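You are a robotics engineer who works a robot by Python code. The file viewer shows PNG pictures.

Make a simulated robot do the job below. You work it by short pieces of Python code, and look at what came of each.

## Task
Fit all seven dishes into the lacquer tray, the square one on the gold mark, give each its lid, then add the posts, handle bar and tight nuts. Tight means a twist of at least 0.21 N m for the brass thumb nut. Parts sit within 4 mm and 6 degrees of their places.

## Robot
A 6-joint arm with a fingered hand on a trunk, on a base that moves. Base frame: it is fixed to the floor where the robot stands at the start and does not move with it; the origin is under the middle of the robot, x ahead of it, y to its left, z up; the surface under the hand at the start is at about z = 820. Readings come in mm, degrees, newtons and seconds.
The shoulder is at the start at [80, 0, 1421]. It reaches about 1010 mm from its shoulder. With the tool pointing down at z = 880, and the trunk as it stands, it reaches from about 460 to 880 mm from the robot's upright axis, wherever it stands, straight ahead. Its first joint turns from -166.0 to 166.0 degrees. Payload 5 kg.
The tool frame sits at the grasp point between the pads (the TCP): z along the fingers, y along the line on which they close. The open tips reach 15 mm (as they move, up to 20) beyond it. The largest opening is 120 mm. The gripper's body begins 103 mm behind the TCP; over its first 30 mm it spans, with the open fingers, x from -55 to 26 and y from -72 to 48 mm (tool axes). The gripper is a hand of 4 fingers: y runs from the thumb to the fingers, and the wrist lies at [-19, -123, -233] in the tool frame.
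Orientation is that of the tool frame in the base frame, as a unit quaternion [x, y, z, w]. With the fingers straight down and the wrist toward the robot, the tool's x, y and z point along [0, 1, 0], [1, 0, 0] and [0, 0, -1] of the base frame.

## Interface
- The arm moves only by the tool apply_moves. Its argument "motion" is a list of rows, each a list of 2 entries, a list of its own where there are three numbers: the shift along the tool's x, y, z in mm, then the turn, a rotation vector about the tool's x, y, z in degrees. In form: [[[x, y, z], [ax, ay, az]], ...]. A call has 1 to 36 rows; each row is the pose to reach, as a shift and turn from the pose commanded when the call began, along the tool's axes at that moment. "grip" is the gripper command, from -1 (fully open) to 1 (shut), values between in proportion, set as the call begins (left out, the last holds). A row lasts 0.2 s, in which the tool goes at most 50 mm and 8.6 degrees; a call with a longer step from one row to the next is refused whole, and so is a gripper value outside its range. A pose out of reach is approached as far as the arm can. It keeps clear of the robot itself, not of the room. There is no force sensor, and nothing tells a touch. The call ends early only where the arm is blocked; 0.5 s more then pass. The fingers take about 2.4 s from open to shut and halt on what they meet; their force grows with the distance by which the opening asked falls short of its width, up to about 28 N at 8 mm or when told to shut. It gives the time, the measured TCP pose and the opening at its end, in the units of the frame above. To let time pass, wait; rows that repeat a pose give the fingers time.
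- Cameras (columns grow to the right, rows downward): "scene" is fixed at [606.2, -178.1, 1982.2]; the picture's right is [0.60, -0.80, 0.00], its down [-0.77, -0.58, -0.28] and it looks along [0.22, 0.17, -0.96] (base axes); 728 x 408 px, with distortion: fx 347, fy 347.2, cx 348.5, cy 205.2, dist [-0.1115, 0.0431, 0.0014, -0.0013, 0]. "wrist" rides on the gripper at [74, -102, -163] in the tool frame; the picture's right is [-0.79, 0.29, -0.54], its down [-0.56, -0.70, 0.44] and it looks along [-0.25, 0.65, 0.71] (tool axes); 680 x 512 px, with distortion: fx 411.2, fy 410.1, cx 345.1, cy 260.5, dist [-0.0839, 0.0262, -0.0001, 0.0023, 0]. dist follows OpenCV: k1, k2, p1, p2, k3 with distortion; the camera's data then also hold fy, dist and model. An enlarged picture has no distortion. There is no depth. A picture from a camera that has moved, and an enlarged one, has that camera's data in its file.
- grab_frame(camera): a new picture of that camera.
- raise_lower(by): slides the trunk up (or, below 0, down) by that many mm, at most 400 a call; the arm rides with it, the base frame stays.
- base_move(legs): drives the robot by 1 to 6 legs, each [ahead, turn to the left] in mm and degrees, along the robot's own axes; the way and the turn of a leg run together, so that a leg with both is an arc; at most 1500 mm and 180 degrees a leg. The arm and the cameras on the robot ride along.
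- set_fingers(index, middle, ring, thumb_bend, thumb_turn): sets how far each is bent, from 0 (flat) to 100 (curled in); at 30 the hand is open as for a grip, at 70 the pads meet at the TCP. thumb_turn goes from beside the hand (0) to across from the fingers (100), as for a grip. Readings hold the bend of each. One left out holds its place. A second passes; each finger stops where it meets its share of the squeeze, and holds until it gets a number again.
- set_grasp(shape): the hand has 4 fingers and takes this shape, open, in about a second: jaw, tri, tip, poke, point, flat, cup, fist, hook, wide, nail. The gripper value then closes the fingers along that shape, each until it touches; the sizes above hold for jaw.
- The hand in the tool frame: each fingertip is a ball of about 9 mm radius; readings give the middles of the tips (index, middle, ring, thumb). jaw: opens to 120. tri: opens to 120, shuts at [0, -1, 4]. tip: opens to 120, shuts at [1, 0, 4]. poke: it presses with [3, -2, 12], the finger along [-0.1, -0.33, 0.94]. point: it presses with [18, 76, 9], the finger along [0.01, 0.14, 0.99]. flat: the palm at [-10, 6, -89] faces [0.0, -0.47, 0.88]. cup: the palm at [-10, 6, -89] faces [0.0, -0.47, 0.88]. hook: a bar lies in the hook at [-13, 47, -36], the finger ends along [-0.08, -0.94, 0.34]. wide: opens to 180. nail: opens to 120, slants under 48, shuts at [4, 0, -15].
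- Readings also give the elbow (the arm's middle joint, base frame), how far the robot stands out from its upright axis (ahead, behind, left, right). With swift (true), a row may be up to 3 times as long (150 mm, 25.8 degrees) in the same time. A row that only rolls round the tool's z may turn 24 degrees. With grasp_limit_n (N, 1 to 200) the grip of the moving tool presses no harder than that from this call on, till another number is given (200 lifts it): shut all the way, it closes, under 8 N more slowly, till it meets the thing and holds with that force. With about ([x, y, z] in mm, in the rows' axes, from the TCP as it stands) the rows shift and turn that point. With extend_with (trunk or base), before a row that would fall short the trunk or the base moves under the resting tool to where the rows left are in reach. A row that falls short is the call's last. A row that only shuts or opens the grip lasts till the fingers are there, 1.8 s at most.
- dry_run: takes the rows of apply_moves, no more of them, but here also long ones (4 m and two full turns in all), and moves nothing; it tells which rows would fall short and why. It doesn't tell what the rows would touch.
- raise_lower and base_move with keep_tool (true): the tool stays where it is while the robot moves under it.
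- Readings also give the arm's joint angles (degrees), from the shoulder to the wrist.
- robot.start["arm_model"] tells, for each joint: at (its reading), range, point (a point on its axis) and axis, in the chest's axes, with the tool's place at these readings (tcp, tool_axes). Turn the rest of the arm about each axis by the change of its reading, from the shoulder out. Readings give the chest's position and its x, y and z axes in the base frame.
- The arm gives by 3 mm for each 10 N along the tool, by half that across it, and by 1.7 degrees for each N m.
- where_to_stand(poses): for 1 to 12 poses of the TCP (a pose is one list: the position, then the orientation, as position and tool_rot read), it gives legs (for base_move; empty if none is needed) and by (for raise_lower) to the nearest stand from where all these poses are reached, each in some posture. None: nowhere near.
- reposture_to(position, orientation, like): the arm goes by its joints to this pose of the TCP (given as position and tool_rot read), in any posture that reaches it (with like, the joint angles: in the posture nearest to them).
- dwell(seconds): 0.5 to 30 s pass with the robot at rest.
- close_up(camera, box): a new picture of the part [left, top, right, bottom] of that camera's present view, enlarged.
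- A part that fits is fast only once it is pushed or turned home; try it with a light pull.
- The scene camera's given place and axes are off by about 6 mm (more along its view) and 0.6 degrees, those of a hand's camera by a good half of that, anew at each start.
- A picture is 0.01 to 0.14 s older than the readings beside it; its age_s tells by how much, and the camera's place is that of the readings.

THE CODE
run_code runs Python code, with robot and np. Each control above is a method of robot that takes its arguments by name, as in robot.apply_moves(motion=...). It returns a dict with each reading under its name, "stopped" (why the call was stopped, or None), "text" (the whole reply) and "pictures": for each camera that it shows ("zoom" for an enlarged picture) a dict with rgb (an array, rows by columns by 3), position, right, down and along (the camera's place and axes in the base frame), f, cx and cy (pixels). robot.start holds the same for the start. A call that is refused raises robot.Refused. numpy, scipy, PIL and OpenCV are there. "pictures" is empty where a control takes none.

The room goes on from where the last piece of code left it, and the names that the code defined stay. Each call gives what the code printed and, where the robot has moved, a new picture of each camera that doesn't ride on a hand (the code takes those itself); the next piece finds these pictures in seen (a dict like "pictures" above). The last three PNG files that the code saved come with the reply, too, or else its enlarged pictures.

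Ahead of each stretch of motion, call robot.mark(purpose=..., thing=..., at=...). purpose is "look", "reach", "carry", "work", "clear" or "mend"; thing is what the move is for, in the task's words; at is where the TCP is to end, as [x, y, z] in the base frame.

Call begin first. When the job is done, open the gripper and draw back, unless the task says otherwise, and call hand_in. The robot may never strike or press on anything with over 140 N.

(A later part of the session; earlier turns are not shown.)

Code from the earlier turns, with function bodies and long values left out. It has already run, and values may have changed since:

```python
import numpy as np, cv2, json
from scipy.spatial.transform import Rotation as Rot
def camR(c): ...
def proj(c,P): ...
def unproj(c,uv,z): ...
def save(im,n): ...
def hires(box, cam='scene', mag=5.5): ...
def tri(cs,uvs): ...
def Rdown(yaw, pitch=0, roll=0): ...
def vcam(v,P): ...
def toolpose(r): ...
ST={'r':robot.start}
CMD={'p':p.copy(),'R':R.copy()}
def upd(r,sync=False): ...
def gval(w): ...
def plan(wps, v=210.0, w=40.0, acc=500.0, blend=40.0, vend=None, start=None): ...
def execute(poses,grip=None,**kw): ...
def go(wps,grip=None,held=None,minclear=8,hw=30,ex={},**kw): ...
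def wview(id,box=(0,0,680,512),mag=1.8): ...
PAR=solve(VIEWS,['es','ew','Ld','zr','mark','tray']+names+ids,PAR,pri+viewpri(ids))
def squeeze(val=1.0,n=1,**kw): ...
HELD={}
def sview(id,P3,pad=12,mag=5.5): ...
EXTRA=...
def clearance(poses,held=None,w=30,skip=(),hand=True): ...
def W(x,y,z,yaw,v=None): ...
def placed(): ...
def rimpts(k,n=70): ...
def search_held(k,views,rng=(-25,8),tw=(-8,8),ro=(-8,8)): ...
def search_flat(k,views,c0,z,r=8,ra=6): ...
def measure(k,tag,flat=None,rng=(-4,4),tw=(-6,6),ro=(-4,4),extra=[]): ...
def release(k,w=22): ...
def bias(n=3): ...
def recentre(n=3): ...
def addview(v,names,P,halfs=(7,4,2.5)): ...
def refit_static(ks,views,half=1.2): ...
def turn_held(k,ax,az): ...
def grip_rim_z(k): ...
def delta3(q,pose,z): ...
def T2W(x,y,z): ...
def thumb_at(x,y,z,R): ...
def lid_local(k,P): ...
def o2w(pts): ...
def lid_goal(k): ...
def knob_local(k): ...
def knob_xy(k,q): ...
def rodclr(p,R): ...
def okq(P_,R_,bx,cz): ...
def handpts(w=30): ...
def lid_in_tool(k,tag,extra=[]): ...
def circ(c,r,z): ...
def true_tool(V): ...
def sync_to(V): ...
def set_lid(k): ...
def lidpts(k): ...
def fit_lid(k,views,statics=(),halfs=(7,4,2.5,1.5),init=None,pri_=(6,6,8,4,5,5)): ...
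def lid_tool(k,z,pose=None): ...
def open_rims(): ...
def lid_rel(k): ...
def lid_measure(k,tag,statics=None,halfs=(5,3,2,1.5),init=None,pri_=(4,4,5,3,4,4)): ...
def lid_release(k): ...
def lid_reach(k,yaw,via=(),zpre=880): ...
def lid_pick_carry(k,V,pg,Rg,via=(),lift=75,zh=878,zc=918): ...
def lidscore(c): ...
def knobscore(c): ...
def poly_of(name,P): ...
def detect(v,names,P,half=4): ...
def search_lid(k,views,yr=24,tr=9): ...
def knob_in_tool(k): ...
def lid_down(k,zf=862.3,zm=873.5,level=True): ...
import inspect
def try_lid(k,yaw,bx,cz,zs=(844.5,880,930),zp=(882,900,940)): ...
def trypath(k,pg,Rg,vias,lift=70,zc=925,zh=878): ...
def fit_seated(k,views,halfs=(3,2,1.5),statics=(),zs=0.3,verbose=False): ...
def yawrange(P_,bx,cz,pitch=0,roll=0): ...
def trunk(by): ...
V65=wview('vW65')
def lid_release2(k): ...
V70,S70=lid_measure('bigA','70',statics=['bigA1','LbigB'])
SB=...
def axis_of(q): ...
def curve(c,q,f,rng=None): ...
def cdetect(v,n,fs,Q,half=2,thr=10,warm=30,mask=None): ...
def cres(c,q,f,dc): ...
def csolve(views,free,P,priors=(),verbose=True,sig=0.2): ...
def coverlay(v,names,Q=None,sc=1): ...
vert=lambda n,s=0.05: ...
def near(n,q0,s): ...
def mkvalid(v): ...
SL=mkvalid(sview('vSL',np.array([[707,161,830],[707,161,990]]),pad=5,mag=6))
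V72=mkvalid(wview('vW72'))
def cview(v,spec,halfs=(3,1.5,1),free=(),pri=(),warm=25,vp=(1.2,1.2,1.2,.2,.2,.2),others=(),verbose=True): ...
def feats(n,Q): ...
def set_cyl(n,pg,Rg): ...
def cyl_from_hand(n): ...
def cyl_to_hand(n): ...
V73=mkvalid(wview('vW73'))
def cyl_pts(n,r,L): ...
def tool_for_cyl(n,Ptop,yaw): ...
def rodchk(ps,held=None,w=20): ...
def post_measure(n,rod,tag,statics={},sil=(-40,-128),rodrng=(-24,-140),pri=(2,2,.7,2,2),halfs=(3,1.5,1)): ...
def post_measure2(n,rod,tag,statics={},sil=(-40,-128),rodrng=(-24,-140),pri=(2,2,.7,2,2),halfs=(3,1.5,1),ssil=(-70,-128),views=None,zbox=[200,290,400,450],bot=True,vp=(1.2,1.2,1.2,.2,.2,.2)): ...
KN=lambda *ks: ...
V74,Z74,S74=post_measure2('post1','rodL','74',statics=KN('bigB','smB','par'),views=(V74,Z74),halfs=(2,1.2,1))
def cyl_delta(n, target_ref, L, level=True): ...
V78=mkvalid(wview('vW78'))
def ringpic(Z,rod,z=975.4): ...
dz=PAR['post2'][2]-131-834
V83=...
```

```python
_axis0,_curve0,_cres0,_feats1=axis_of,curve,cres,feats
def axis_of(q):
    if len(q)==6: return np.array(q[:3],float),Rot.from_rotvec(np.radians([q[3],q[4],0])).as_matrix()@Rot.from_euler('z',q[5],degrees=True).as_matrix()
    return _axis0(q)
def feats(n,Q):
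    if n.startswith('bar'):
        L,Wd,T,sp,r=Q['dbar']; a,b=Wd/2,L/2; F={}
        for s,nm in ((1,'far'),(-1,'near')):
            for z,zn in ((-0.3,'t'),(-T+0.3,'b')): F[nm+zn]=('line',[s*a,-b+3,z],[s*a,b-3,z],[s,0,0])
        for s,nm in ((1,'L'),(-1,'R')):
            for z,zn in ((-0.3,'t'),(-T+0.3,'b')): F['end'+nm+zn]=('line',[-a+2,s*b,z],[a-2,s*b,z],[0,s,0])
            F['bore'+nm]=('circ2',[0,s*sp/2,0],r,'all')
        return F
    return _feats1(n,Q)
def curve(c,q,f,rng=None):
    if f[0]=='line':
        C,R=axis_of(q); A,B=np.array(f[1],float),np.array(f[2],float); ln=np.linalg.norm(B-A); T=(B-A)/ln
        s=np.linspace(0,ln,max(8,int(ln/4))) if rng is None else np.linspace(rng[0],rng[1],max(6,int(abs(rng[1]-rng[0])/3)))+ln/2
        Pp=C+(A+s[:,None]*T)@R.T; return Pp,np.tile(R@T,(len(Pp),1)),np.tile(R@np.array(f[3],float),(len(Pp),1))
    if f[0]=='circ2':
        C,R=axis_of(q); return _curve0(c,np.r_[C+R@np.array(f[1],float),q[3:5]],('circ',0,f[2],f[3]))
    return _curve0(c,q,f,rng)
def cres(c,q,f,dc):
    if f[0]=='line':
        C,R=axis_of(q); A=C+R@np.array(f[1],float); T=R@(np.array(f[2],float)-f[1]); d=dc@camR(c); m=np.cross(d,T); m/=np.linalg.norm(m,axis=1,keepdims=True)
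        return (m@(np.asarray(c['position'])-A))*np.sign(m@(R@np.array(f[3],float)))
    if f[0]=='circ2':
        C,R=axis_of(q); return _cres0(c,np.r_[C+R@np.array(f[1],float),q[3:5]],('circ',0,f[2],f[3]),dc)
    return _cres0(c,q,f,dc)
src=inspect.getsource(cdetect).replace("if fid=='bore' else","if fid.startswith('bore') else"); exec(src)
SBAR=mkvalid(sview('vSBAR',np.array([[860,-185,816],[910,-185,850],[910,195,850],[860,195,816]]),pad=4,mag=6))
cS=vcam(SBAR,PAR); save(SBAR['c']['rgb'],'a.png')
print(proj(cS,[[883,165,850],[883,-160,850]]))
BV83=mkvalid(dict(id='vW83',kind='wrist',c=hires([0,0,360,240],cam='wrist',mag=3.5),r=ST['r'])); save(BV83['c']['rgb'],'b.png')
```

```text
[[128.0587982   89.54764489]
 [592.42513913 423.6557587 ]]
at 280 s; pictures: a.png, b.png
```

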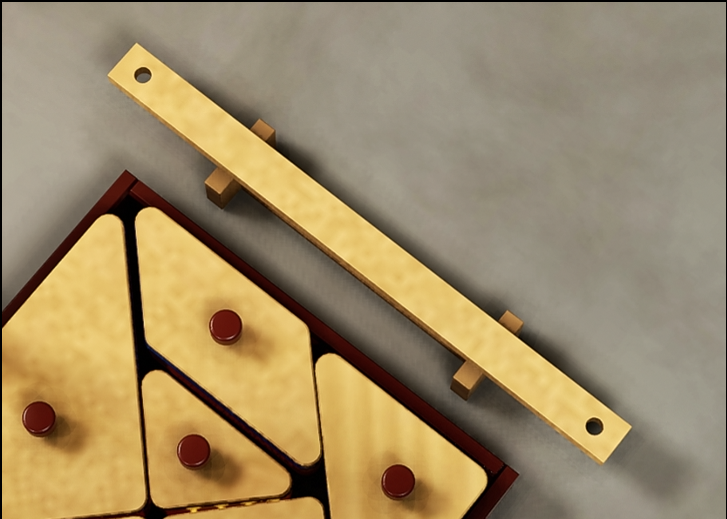

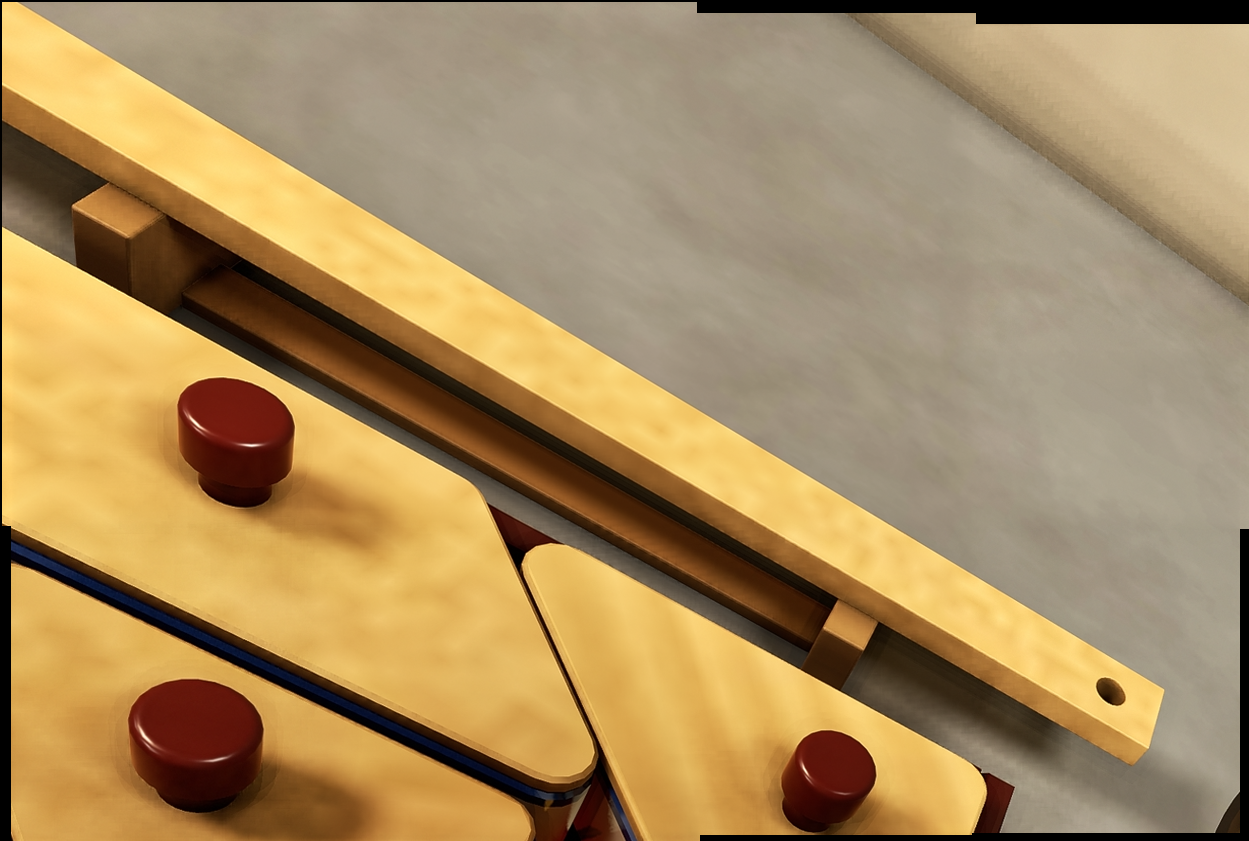

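```python
PAR['vW83']=np.zeros(6); cview(V83,KN('sq','smB','par','smA'),warm=10,verbose=False)
cW=vcam(BV83,PAR); XR,e=tri([cS,cW],[(594.5,426.5),(1111,691)]); XL=unproj(cS,[(142.5,75)],XR[2])[0]; print(XR,e,XL,np.linalg.norm(XL-XR))
PAR['bar']=np.r_[(XL+XR)/2,0,0,np.degrees(np.arctan2(*(XL-XR)[1::-1]))-90]; PAR['dbar']=np.array([356,26,12,324.,4.7])
for v in (V72,V73,V78,V74,V70,V65): mkvalid(v)
for h in (3,1.5,1):
    SBAR['cobs']=cdetect(SBAR,'bar',['fart','neart','endLt','endRt','boreL','boreR'],PAR,h,warm=40)
    BV83['cobs']=cdetect(BV83,'bar',['fart','neart','nearb','endRt','boreR'],PAR,h,warm=40)
    V73['cobs']=cdetect(V73,'bar',['fart','neart','nearb','endRt','boreR'],PAR,h,warm=40)
    V70['cobs']=cdetect(V70,'bar',[('fart',120,170),('neart',120,170),'endLt','boreL'],PAR,h,warm=40)
    PAR.update(csolve([SBAR,BV83,V73,V70],['bar','dbar'],PAR,[lambda Q:Q['bar'][3:5]/0.1],verbose=h==1))
save(coverlay(BV83,['bar']),'b.png'); save(coverlay(SBAR,['bar'],sc=1.6),'a.png')
print(unproj(cS,[(206,183),(218,192),(249,128),(260,118),(452,378),(463,388),(510,311),(521,321)],PAR['bar'][2]-PAR['dbar'][2]).round(1))
```

```text
[ 881.18121773 -161.82069224  854.96206478] [0.0555043930348316, 0.05550439303482102] [893.73689221 162.40370572 854.96206478] 324.4674177704091
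bar [887.71, 0.71, 854.68, -0.24, -0.02, -2.27] +- [0.05, 0.05, 0.07, 0.03, 0.1, 0.02]
dbar [356.52, 25.89, 9.55, 324.49, 4.82] +- [0.14, 0.08, 0.11, 0.11, 0.04]
vSBAR/bar.fart:-0.04~0.04/87 vSBAR/bar.neart:+0.05~0.05/85 vSBAR/bar.endLt:+0.04~0.04/8 vSBAR/bar.endRt:+0.11~0.11/8 vSBAR/bar.boreL:+0.06~0.07/46 vSBAR/bar.boreR:-0.06~0.12/35 vW83/bar.fart:+0.04~0.16/63 vW83/bar.neart:-0.08~0.17/63 vW83/bar.nearb:+0.15~0.17/60 vW83/bar.endRt:+0.00~0.01/8 vW83/bar.boreR:-0.10~0.35/41 vW73/bar.fart:+0.43~0.43/31 vW73/bar.neart:-0.42~0.42/29 vW73/bar.nearb:-0.21~0.21/38 vW73/bar.endRt:-0.25~0.25/7 vW73/bar.boreR:-0.01~0.09/45 vW70/bar.fart:+0.02~0.03/14 vW70/bar.neart:+0.14~0.14/11 vW70/bar.endLt:-0.01~0.02/8 vW70/bar.boreL:-0.06~0.13/40
[[866.4  95.7 845.1]
 [866.2  86.9 845.1]
 [907.5  96.4 845.1]
 [916.2  95.  845.1]
 [858.5 -83.  845.1]
 [857.6 -91.2 845.1]
 [909.2 -86.4 845.1]
 [908.2 -94.7 845.1]]
at 280 s; pictures: b.png, a.png
```

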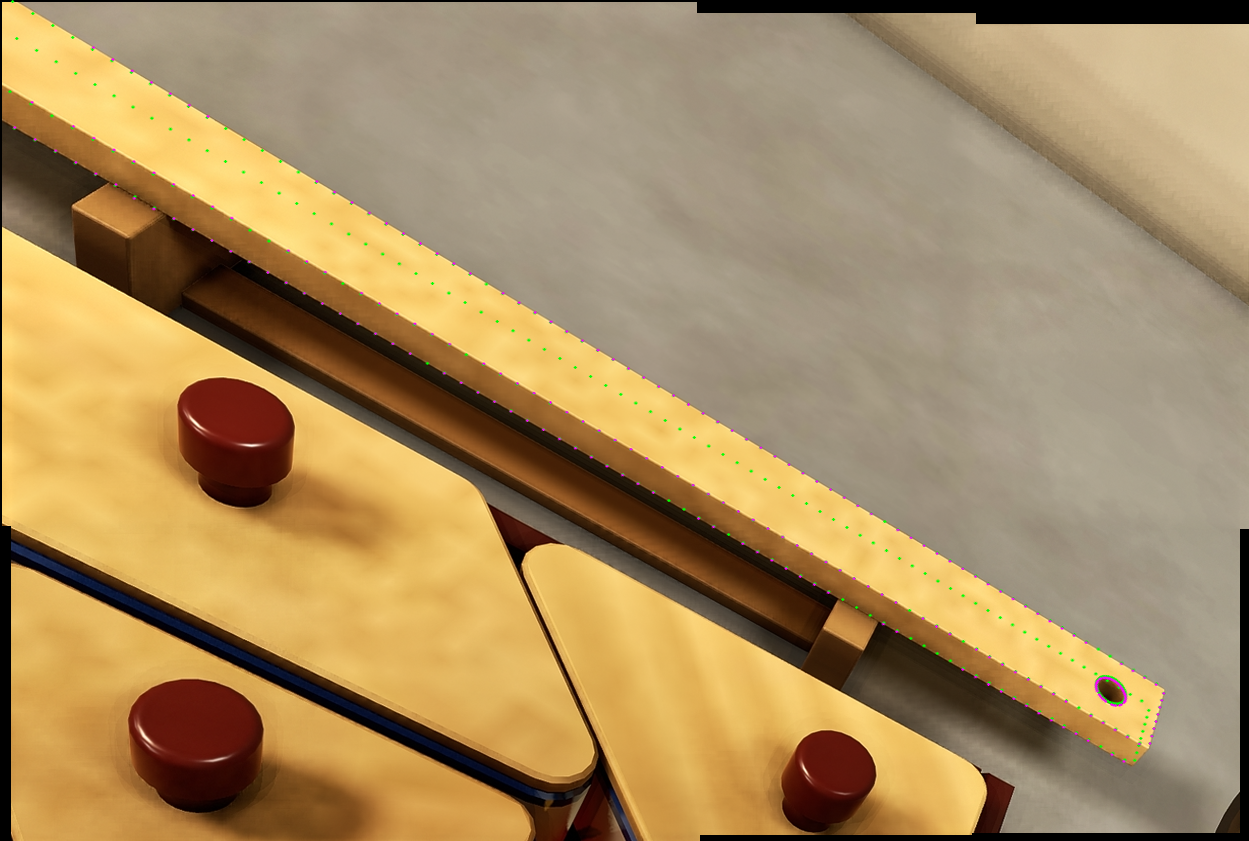

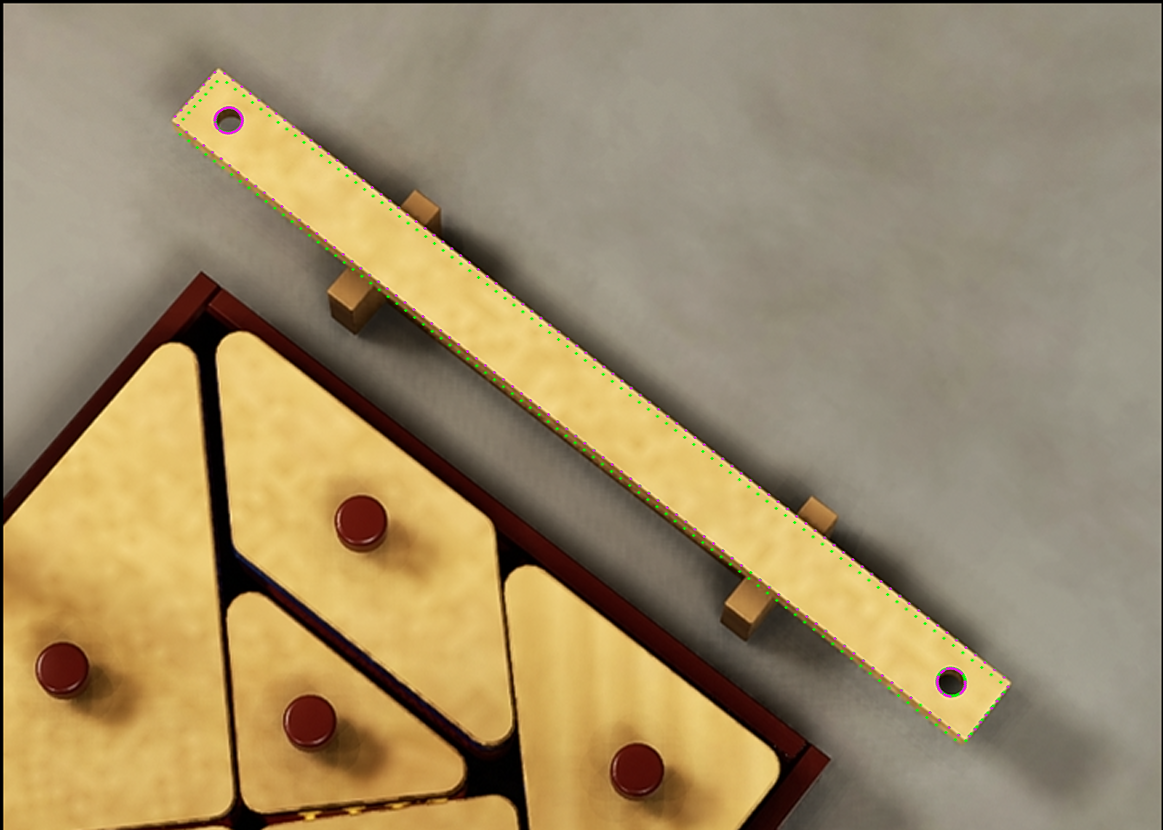

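```python
execute([(CMD['p']+[0,0,-2.0],CMD['R'])])
robot.mark(purpose='clear',thing='post',at=[float(v) for v in CMD['p']+[0,0,75]])
r=robot.apply_moves(motion=[[[0,0,0],[0,0,0]]],grip=gval(40)); upd(r); print(r['fingertips'])
PAR['postR']=np.r_[PAR['rodR'][:2],965,0,0]; EXTRA.append((circ(PAR['rodR'],11,0)[::2,:2],965,'postR'))
EXTRA[:]=[e for e in EXTRA if e[2]!='bar']
Rg=Rdown(PAR['bar'][5]); pg=np.r_[PAR['bar'][:2],853.7]
print(clearance([(pg,Rg)],w=42))
robot.mark(purpose='reach',thing='handle bar',at=[float(v) for v in pg])
wps=[(CMD['p']+[0,0,85],CMD['R'],130),W(790,-75,1030,-6),(np.r_[pg[:2],925],Rg),(np.r_[pg[:2],888],Rg,90)]
ps=plan(wps,blend=12); print(clearance(ps[2:],w=40),rodchk(ps[1:],w=40))
go(wps,blend=12,hw=40,minclear=5)
V84=mkvalid(wview('vW84'))
cview(V84,{'bar':[('fart',20,178),('neart',20,178),('nearb',20,178),'endLt','boreL'],**KN('par')},warm=10)
save(coverlay(V84,['bar']),'a.png')
S84=mkvalid(sview('vS84',np.array([[*PAR['rodL'][:2],1000],[*PAR['rodR'][:2],1000],[560,-140,830],[560,140,830],[840,-140,830],[840,140,830]]),pad=6)); save(S84['c']['rgb'],'b.png')
```

```text
t=280.8 p=[ 693.2 -161.9  942.7] yaw=-9.99 err=[ 1.8 -1.8 -1.4] [-0.18 -0.37  0.02] w=14.8 chest=[159.1, 0.1, 1560.7] q=[26.9, -2.4, 0.0, 102.7, 12.6, -64.3, -18.3] stopped=None
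t=282.4 p=[ 692.7 -160.6  942.1] yaw=-9.83 err=[ 1.3 -0.5 -2. ] [-0.17 -0.21  0.18] w=40.6 chest=[159.5, -0.5, 1561.0] q=[26.9, -2.4, 0.0, 102.5, 12.6, -64.2, -18.3] stopped=None
[[11.2, 29.0, 4.5], [-12.2, 28.8, 3.9], [-33.2, -7.5, -66.2], [0.2, -29.9, 4.0]]
{'wall': (5.9, 0), 'floor': (16.6, 0), 'med1': (24.6, 0), 'par1': (12.9, 0), 'lidpar': (11.3, 0), 'knobpar': (20.2, 0), 'lidmed': (24.8, 0)}
{'postR': (29.0, 0), 'wall': (27.8, 11), 'par1': (25.8, 11), 'lidpar': (23.2, 11), 'lidmed': (33.2, 11), 'med1': (34.2, 11)} [[np.float64(104.8), np.float64(12.9)]]
check n=14 ikerr=0.0 rodclear=13 elbowclear=322 qmin=[  2.  -2.  61.  -1. -78. -17.] qmax=[ 27.  23. 114.  12. -46.   1.] dq=9
   armclear 150
t=285.7 p=[8.904e+02 8.000e-01 8.864e+02] yaw=-2.11 err=[ 2.7  0.1 -1.6] [ 0.16 -0.    0.16] w=40.9 chest=[159.7, -0.4, 1561.1] q=[1.7, 22.8, 0.0, 60.3, -0.2, -45.9, 0.6] stopped=None
vW84 [0.04, 0.23, 1.55, -0.0, 0.08, 0.06] +- [0.33, 0.63, 0.32, 0.15, 0.1, 0.07]
vW84/bar.fart:+0.07~0.07/43 vW84/bar.neart:-0.06~0.06/43 vW84/bar.nearb:+0.13~0.13/46 vW84/bar.endLt:+0.00~0.00/4 vW84/bar.boreL:+0.10~0.10/43 vW84/kn_par.topfar:-0.06~0.06/8 vW84/kn_par.bot:+0.04~0.04/6
at 286 s; pictures: scene, a.png, b.png
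```

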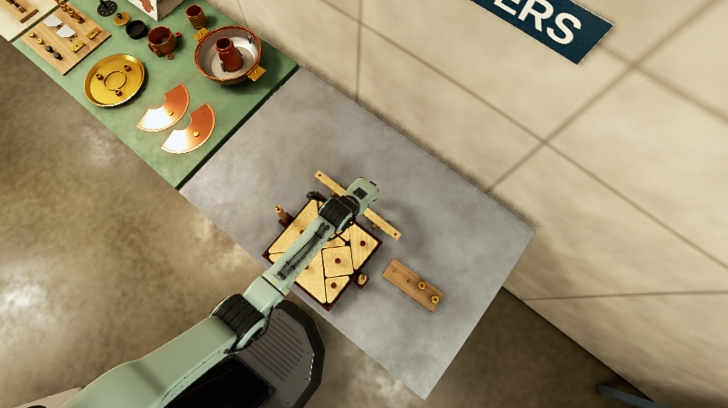

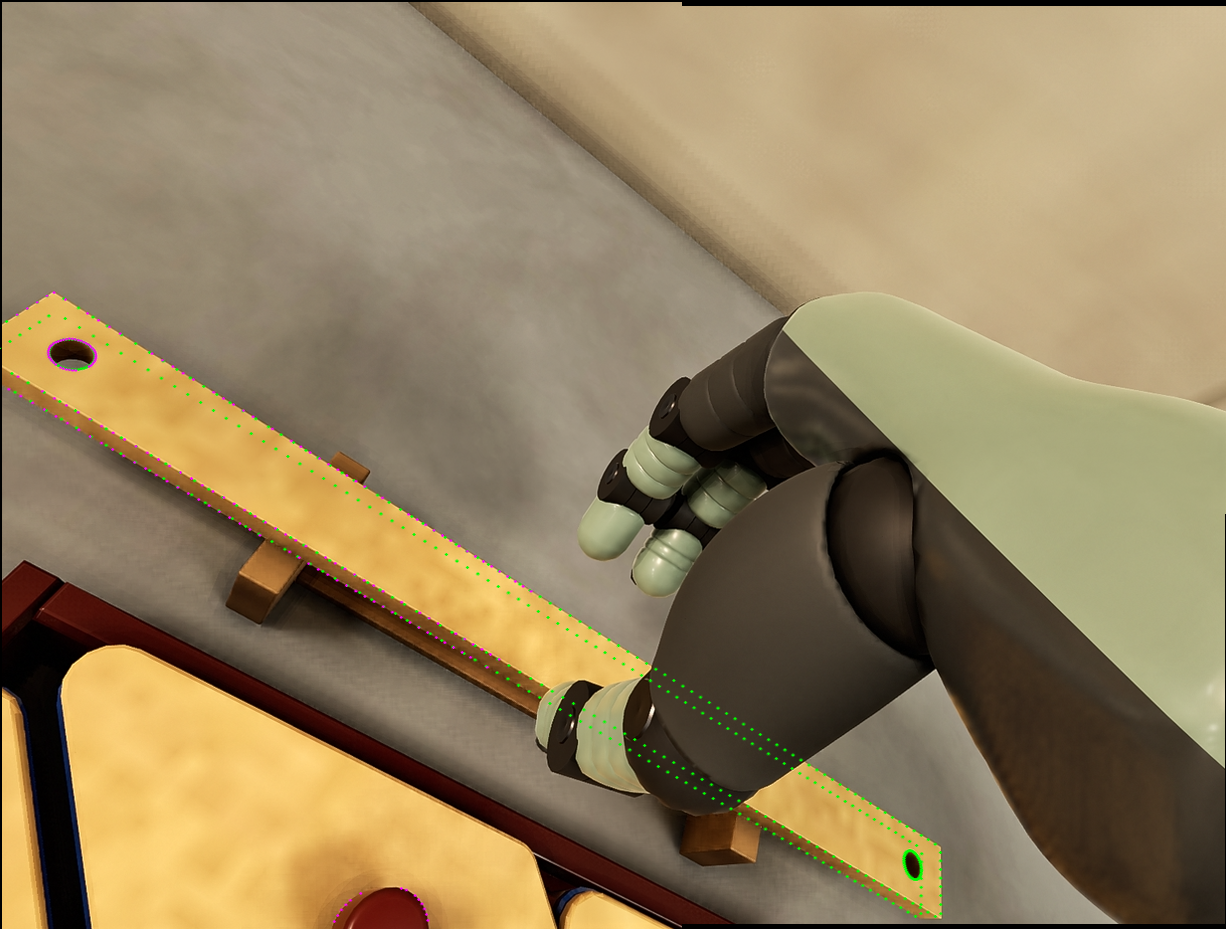

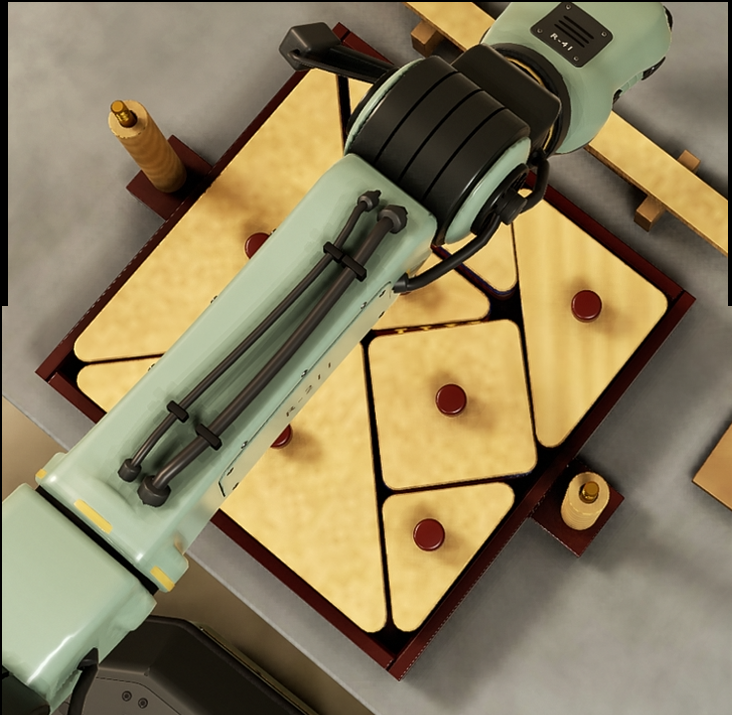

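```python
def tipcrop(v,P_,w=22,k=8,extra=None):
    c=vcam(v,PAR); m=proj(c,[P_])[0]; mi=m.round().astype(int); im=cv2.resize(v['c']['rgb'][mi[1]-w:mi[1]+w,mi[0]-w:mi[0]+w],None,fx=k,fy=k,interpolation=cv2.INTER_CUBIC)
    for V in ([circ(P_,2.8,P_[2])] if extra is None else extra):
        for p in (proj(c,V)-(mi-w)+.5)*k-.5: cv2.circle(im,tuple(p.round().astype(int).tolist()),1,(0,255,0),-1)
    return im
save(np.hstack([tipcrop(SL,PAR['rodL'][:3]),tipcrop(S84,PAR['rodL'][:3]),tipcrop(SB,PAR['rodR'][:3]),tipcrop(S84,PAR['rodR'][:3])]),'c.png')
sync_to(V84)
go([(pg+[0,0,15],Rg),(pg,Rg)],v=70,blend=5,hw=40)
squeeze(n=4,grasp_limit_n=16)
def set_body(n,tp,tR): C,R=axis_of(PAR[n]); HELD[n]=(tR.T@(C-tp),tR.T@R)
def pose6(C,R):
    a=R[:,2]; rv=np.cross([0,0,1],a); rv=rv/max(np.linalg.norm(rv),1e-12)*np.arccos(np.clip(a[2],-1,1)); Rz=Rot.from_rotvec(rv).as_matrix().T@R
    return np.r_[C,np.degrees(rv[:2]),np.degrees(np.arctan2(Rz[1,0],Rz[0,0]))]
def body_from_hand(n):
    tp,tR=toolpose(ST['r']); PAR[n]=pose6(tp+tR@HELD[n][0],tR@HELD[n][1])
set_body('bar',pg,Rg)
V85=mkvalid(wview('vW85')); S85=mkvalid(sview('vS85',np.array([[860,-185,816],[910,-185,850],[910,195,850],[860,195,816]]),pad=4,mag=6))
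q0=PAR['bar'].copy(); PAR['vW85']=np.zeros(6)
for h in (5,2.5,1.2):
    V85['cobs']=cdetect(V85,'bar',[('fart',30,120),('neart',30,120),('nearb',30,120),'boreR'],PAR,h,warm=40)
    S85['cobs']=cdetect(S85,'bar',[('fart',110,175),('neart',110,175),('fart',-175,-60),('neart',-175,-60),'endLt','endRt','boreL','boreR'],PAR,h,warm=40)
    PAR.update(csolve([V85,S85],['bar','vW85'],PAR,[near('bar',q0,(4,4,1,1,5,3)),lambda Q:Q['vW85']/np.array((1.2,1.2,1.2,.2,.2,.2))],verbose=h==1.2))
save(coverlay(V85,['bar']),'a.png')
```

```text
cmd->true [ 3.5 -0.3 -2.9] [0.18 0.05 0.24]
check n=3 ikerr=0.0 rodclear=92 elbowclear=329 qmin=[  2.  23.  51.  -1. -44.   1.] qmax=[  2.  25.  57.  -1. -39.   1.] dq=3
   armclear 131
t=286.6 p=[8.854e+02 7.000e-01 8.556e+02] yaw=-2.11 err=[-2.3 -0.   1.9] [ 0.16 -0.    0.16] w=40.9 chest=[159.8, -0.4, 1561.1] q=[1.7, 23.7, 0.0, 53.2, -0.2, -39.8, 0.7] stopped=None
t=288.5 p=[8.852e+02 5.000e-01 8.558e+02] yaw=-2.11 err=[-2.5 -0.2  2.1] [ 0.16 -0.17  0.16] w=22.9 chest=[159.6, -0.5, 1561.0] q=[1.7, 23.7, 0.0, 53.3, -0.3, -39.8, 0.7] stopped=None
[[11.5, 21.3, 3.4], [-10.7, 21.4, 3.7], [-33.4, -7.9, -73.9], [-0.7, -19.1, 3.2]] [62.0, 62.0, 100.0, 63.0, 100.0]
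bar [886.89, 0.79, 855.25, -0.07, 1.06, -2.49] +- [0.16, 0.07, 0.65, 0.2, 0.38, 0.05]
vW85 [-0.24, 0.7, 1.21, 0.07, -0.08, -0.02] +- [0.91, 0.75, 0.74, 0.15, 0.16, 0.09]
vW85/bar.fart:+0.03~0.03/30 vW85/bar.neart:-0.04~0.04/28 vW85/bar.nearb:+0.10~0.10/30 vW85/bar.boreR:+0.02~0.03/47 vS85/bar.fart:+0.01~0.04/21 vS85/bar.neart:-0.02~0.04/21 vS85/bar.fart:+0.04~0.05/38 vS85/bar.neart:+0.02~0.03/38 vS85/bar.endLt:-0.04~0.04/8 vS85/bar.endRt:-0.02~0.02/8 vS85/bar.boreL:+0.04~0.06/38 vS85/bar.boreR:+0.04~0.06/46
at 288 s; pictures: scene, c.png, a.png
```

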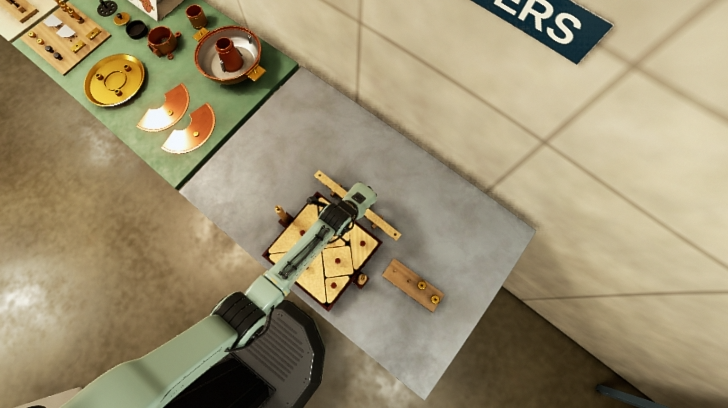

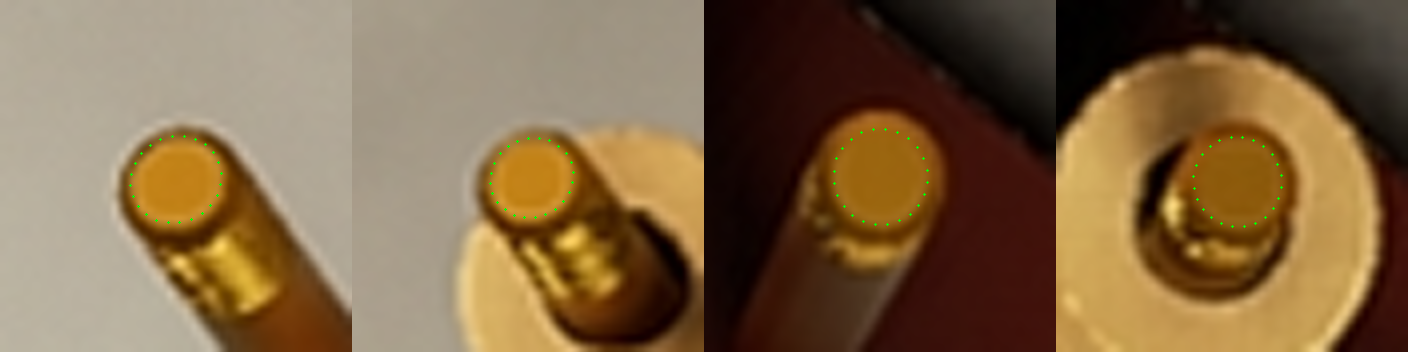

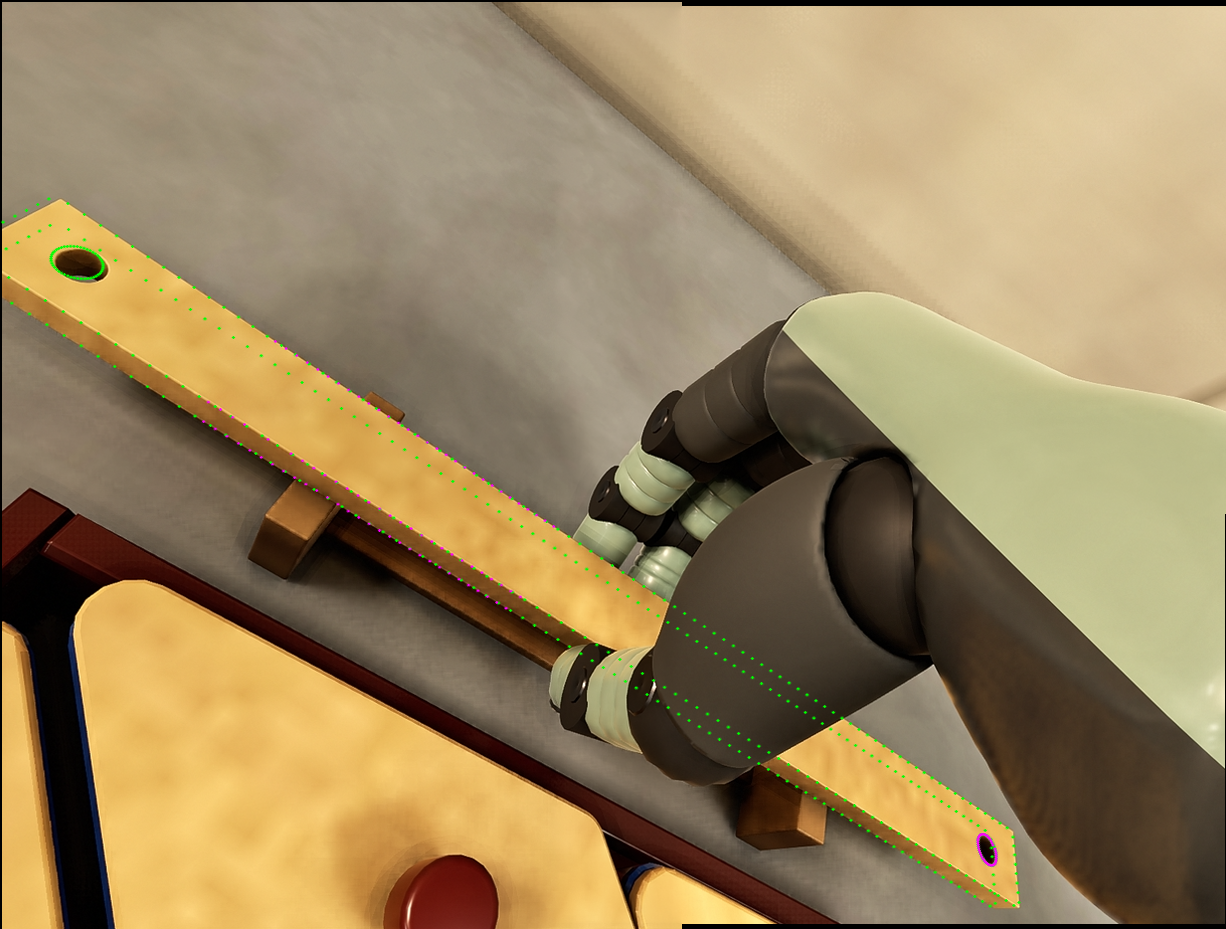

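```python
tp,tR=true_tool(V85); set_body('bar',tp,tR); print(HELD['bar'][0],tp-CMD['p'])
BARC=(PAR['rodL'][:3]+PAR['rodR'][:3])/2; BARY=np.degrees(np.arctan2(*(PAR['rodL']-PAR['rodR'])[1::-1]))-90; print(BARC,BARY)
def tool_for_body(n,q):
    C,R=axis_of(q); tR=R@HELD[n][1].T; return C-tR@HELD[n][0],tR
def barpts():
    Pp=np.array([[x,y,z] for x in (-13,0,13) for y in np.linspace(-178,178,41) for z in (0,-10)]); return np.c_[Pp@HELD['bar'][1].T+HELD['bar'][0],np.full(len(Pp),.3)]
hp=barpts(); pp,Rp=tool_for_body('bar',np.r_[BARC[:2],991.6+10+10,0,0,BARY]); print(pp)
robot.mark(purpose='carry',thing='handle bar',at=[float(v) for v in pp-[0,0,36]])
wps=[(CMD['p']+[0,0,45],CMD['R'],80),(np.r_[800,pp[1],pp[2]+14],Rp),(pp+[0,0,14],Rp),(pp,Rp,60)]
ps=plan(wps,blend=12,v=170,acc=350); print(clearance(ps[2:],hp,w=24),rodchk(ps,hp))
go(wps,blend=12,v=170,acc=350,hw=24)
def bar_measure(tag,halfs=(5,2.5,1.2),pri=(4,4,3,3,6,3),statics=None,views=None):
    if views is None:
        V=mkvalid(wview('vW'+tag)); body_from_hand('bar')
        SLv=mkvalid(sview('vSL'+tag,np.array([PAR['rodL'][:3]+[0,-50,20],PAR['rodL'][:3]+[0,20,20]]),pad=4,mag=6)); SRv=mkvalid(sview('vSR'+tag,np.array([PAR['rodR'][:3]+[0,50,20],PAR['rodR'][:3]+[0,-20,20]]),pad=4,mag=6))
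    else: V,SLv,SRv=views
    q0=PAR['bar'].copy(); i=V['id']; PAR[i]=np.zeros(6); statics=KN('bigB','smB') if statics is None else statics
    for h in halfs:
        V['cobs']=cdetect(V,'bar',[('fart',30,170),('neart',30,170),('nearb',30,170),'boreL','boreR'],PAR,h,warm=40)+sum([cdetect(V,m,fs,PAR,min(h,3),warm=10,thr=30) for m,fs in statics.items()],[])
        SLv['cobs']=cdetect(SLv,'bar',[('fart',135,175),'endLt','boreL'],PAR,h,warm=40); SRv['cobs']=cdetect(SRv,'bar',[('fart',-175,-135),'endRt','boreR'],PAR,h,warm=40)
        PAR.update(csolve([V,SLv,SRv],['bar',i],PAR,[near('bar',q0,pri),lambda Q:Q[i]/np.array((1.2,1.2,1.2,.2,.2,.2))],verbose=h==halfs[-1]))
    C,R=axis_of(PAR['bar']); tp,tR=true_tool(V); set_body('bar',tp,tR)
    for s,rod in ((1,'rodL'),(-1,'rodR')): print(rod,'hole bottom - tip',(C+R@[0,s*162.2,-10]-PAR[rod][:3]).round(2))
    print(ST['r']['fingertips'],HELD['bar'][0].round(1))
    save(coverlay(V,['bar']+list(statics)),'a.png'); save(np.vstack([coverlay(SLv,['bar'])[:400,:720],coverlay(SRv,['bar'])[:400,:720]]),'b.png'); return V,SLv,SRv
B86=bar_measure('86')
```

```text
[ 1.21364149  1.58281468 -0.67693432] [-2.45315822 -1.0690861   0.8663761 ]
[7.00085e+02 6.00000e-01 9.91600e+02] -1.691855663714719
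[ 6.98487745e+02 -5.72340413e-01  1.01088525e+03]
{'wall': (37.3, 0), 'par1': (35.6, 0), 'lidpar': (33.0, 0), 'postL': (36.3, 10), 'postR': (36.3, 10)} [[np.float64(95.0), np.float64(124.6)], [np.float64(5.9), np.float64(5.9)]]
check n=13 ikerr=0.0 rodclear=95 elbowclear=322 qmin=[  2.  -5.  54.  -1. -76.  -1.] qmax=[  3.  24. 118.   1. -41.   1.] dq=9
   armclear 136
t=291.5 p=[ 6.9770e+02 -5.0000e-01  1.0125e+03] yaw=-1.13 err=[-0.8  0.1  1.6] [-0.28  0.    0.26] w=22.9 chest=[159.9, -0.5, 1561.1] q=[3.0, -5.6, 0.0, 117.5, 1.0, -73.7, -1.6] stopped=None
bar [698.08, -0.27, 1011.71, -0.26, -0.29, -1.26] +- [0.06, 0.08, 0.25, 0.06, 0.41, 0.02]
vW86 [-2.0, 1.96, -1.52, -0.14, -0.36, 0.04] +- [0.57, 0.44, 0.24, 0.08, 0.09, 0.04]
vW86/bar.fart:+0.08~0.10/44 vW86/bar.neart:-0.07~0.07/44 vW86/bar.nearb:+0.09~0.09/40 vW86/bar.boreL:+0.03~0.06/41 vW86/bar.boreR:+0.02~0.04/45 vW86/kn_bigB.topfar:-0.04~0.06/21 vW86/kn_bigB.bot:-0.03~0.07/12 vW86/kn_smB.topfar:-0.06~0.06/19 vW86/kn_smB.bot:+0.05~0.08/9 vSL86/bar.fart:-0.09~0.09/13 vSL86/bar.endLt:-0.11~0.11/5 vSL86/bar.boreL:+0.16~0.16/44 vSR86/bar.fart:-0.06~0.06/13 vSR86/bar.endRt:-0.22~0.22/8 vSR86/bar.boreR:+0.05~0.07/41
rodL hole bottom - tip [-3.17 -0.76  9.39]
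rodR hole bottom - tip [-0.74 -1.08 10.83]
[[11.5, 21.3, 3.4], [-10.7, 21.4, 3.7], [-33.0, -5.3, -76.9], [-0.7, -19.1, 3.2]] [0.2 2.5 0.8]
at 292 s; pictures: scene, a.png, b.png
```

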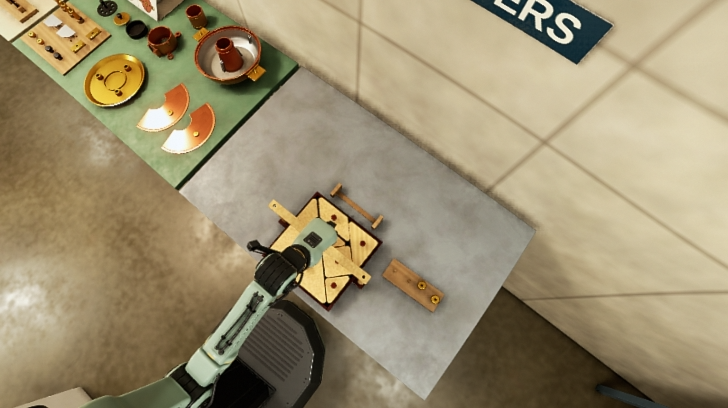

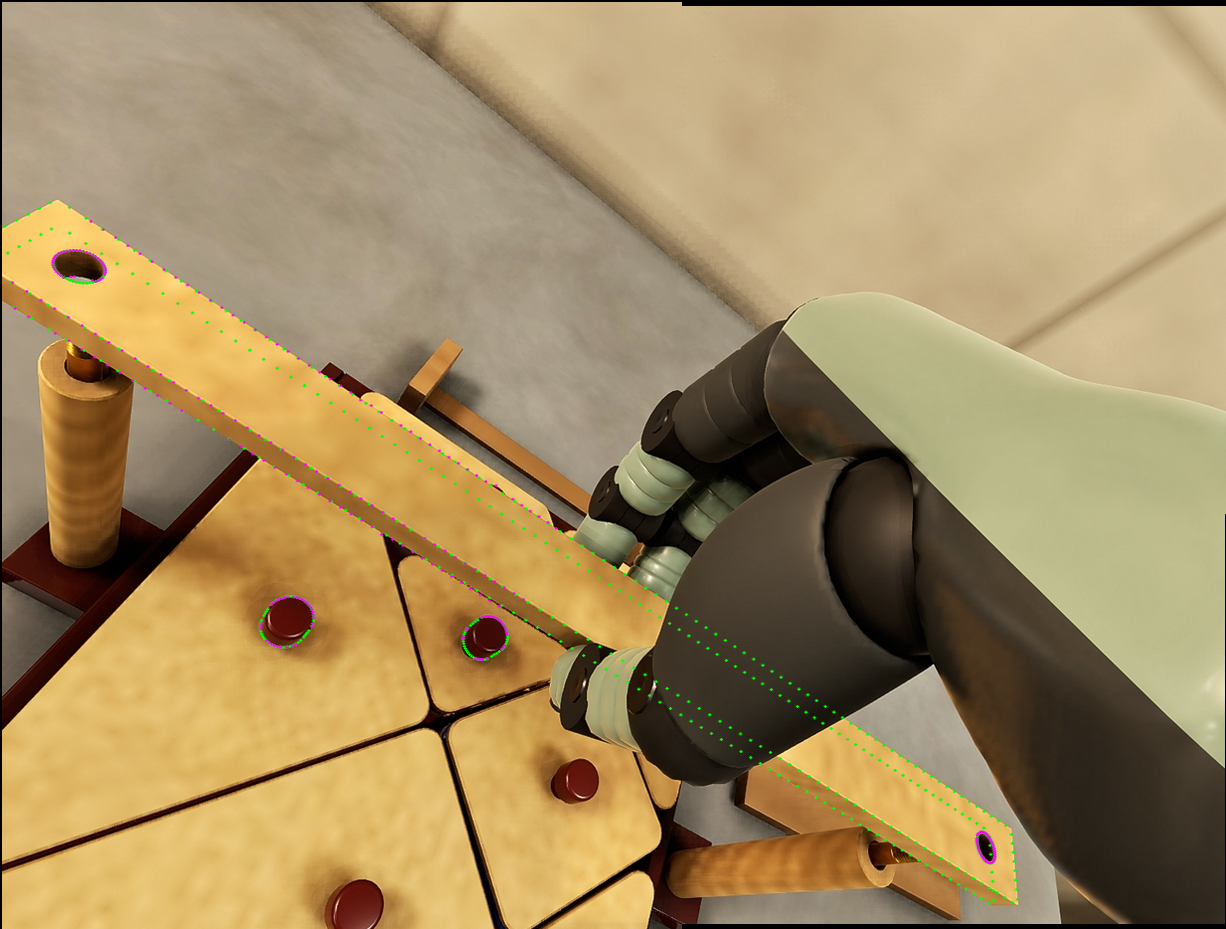

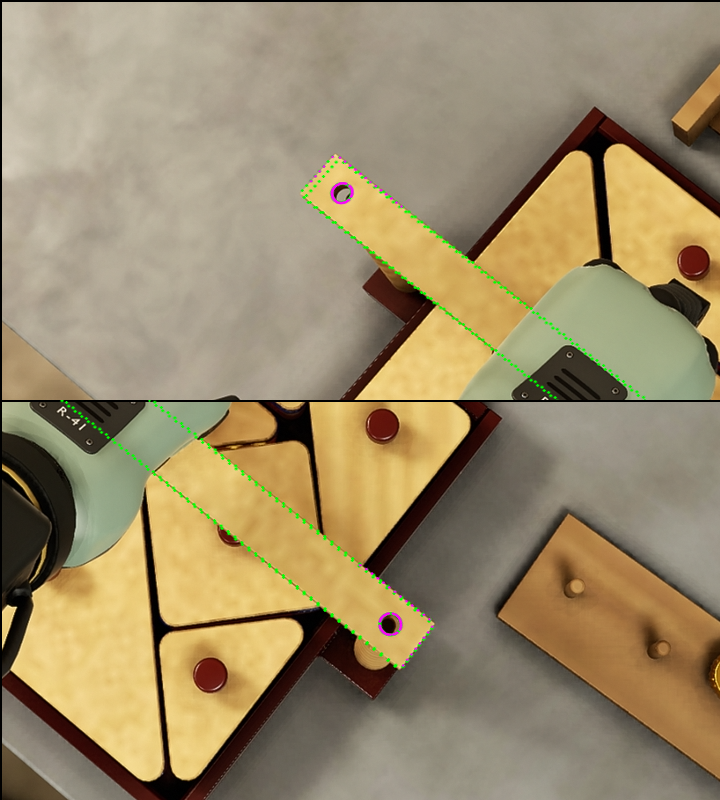

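```python
def body_delta(n,q,level=True):
    C,R=axis_of(PAR[n]); C2,R2_=axis_of(q); D=R2_@R.T; return (C2+D@(CMD['p']-C),D@CMD['R'])
go([body_delta('bar',np.r_[BARC[:2],991.6+10+2.5,0,PAR['bar'][4]*0.5,BARY])],v=20,w=5,blend=1,hw=24)
B87=bar_measure('87',halfs=(3,1.5,1),statics=KN('bigB','smB','sq'))
```

```text
check n=2 ikerr=0.0 rodclear=122 elbowclear=374 qmin=[  3.  -5. 116.   1. -73.  -1.] qmax=[  3.  -5. 116.   1. -72.  -1.] dq=1
   armclear 252
t=292.2 p=[6.9890e+02 8.0000e-01 1.0055e+03] yaw=-1.62 err=[-1.6  0.5  2.2] [-0.21  0.18  0.21] w=22.9 chest=[159.7, -0.5, 1561.0] q=[2.9, -5.5, 0.0, 116.2, 1.0, -72.8, -1.0] stopped=None
bar [699.75, 0.31, 1004.42, 0.12, 0.03, -1.77] +- [0.05, 0.08, 0.18, 0.06, 0.4, 0.02]
vW87 [-1.83, 1.5, -2.05, -0.16, -0.34, 0.05] +- [0.56, 0.4, 0.2, 0.07, 0.09, 0.04]
vW87/bar.fart:+0.10~0.10/45 vW87/bar.neart:-0.07~0.07/40 vW87/bar.nearb:+0.10~0.10/40 vW87/bar.boreL:+0.03~0.05/43 vW87/bar.boreR:+0.01~0.03/42 vW87/kn_bigB.topfar:-0.03~0.04/20 vW87/kn_bigB.bot:-0.06~0.07/13 vW87/kn_smB.topfar:-0.14~0.14/21 vW87/kn_smB.bot:+0.16~0.17/12 vW87/kn_sq.topfar:+0.08~0.08/20 vW87/kn_sq.bot:-0.05~0.09/13 vSL87/bar.fart:-0.12~0.12/9 vSL87/bar.endLt:-0.07~0.07/8 vSL87/bar.boreL:+0.04~0.04/44 vSR87/bar.fart:-0.04~0.06/13 vSR87/bar.endRt:-0.18~0.18/8 vSR87/bar.boreR:-0.00~0.03/42
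rodL hole bottom - tip [-0.11 -0.15  3.17]
rodR hole bottom - tip [-0.57 -0.39  2.48]
[[11.5, 21.3, 3.4], [-10.7, 21.4, 3.7], [-33.0, -5.3, -76.9], [-0.7, -19.1, 3.2]] [-0.9  2.9  1.7]
at 292 s; pictures: scene, a.png, b.png
```

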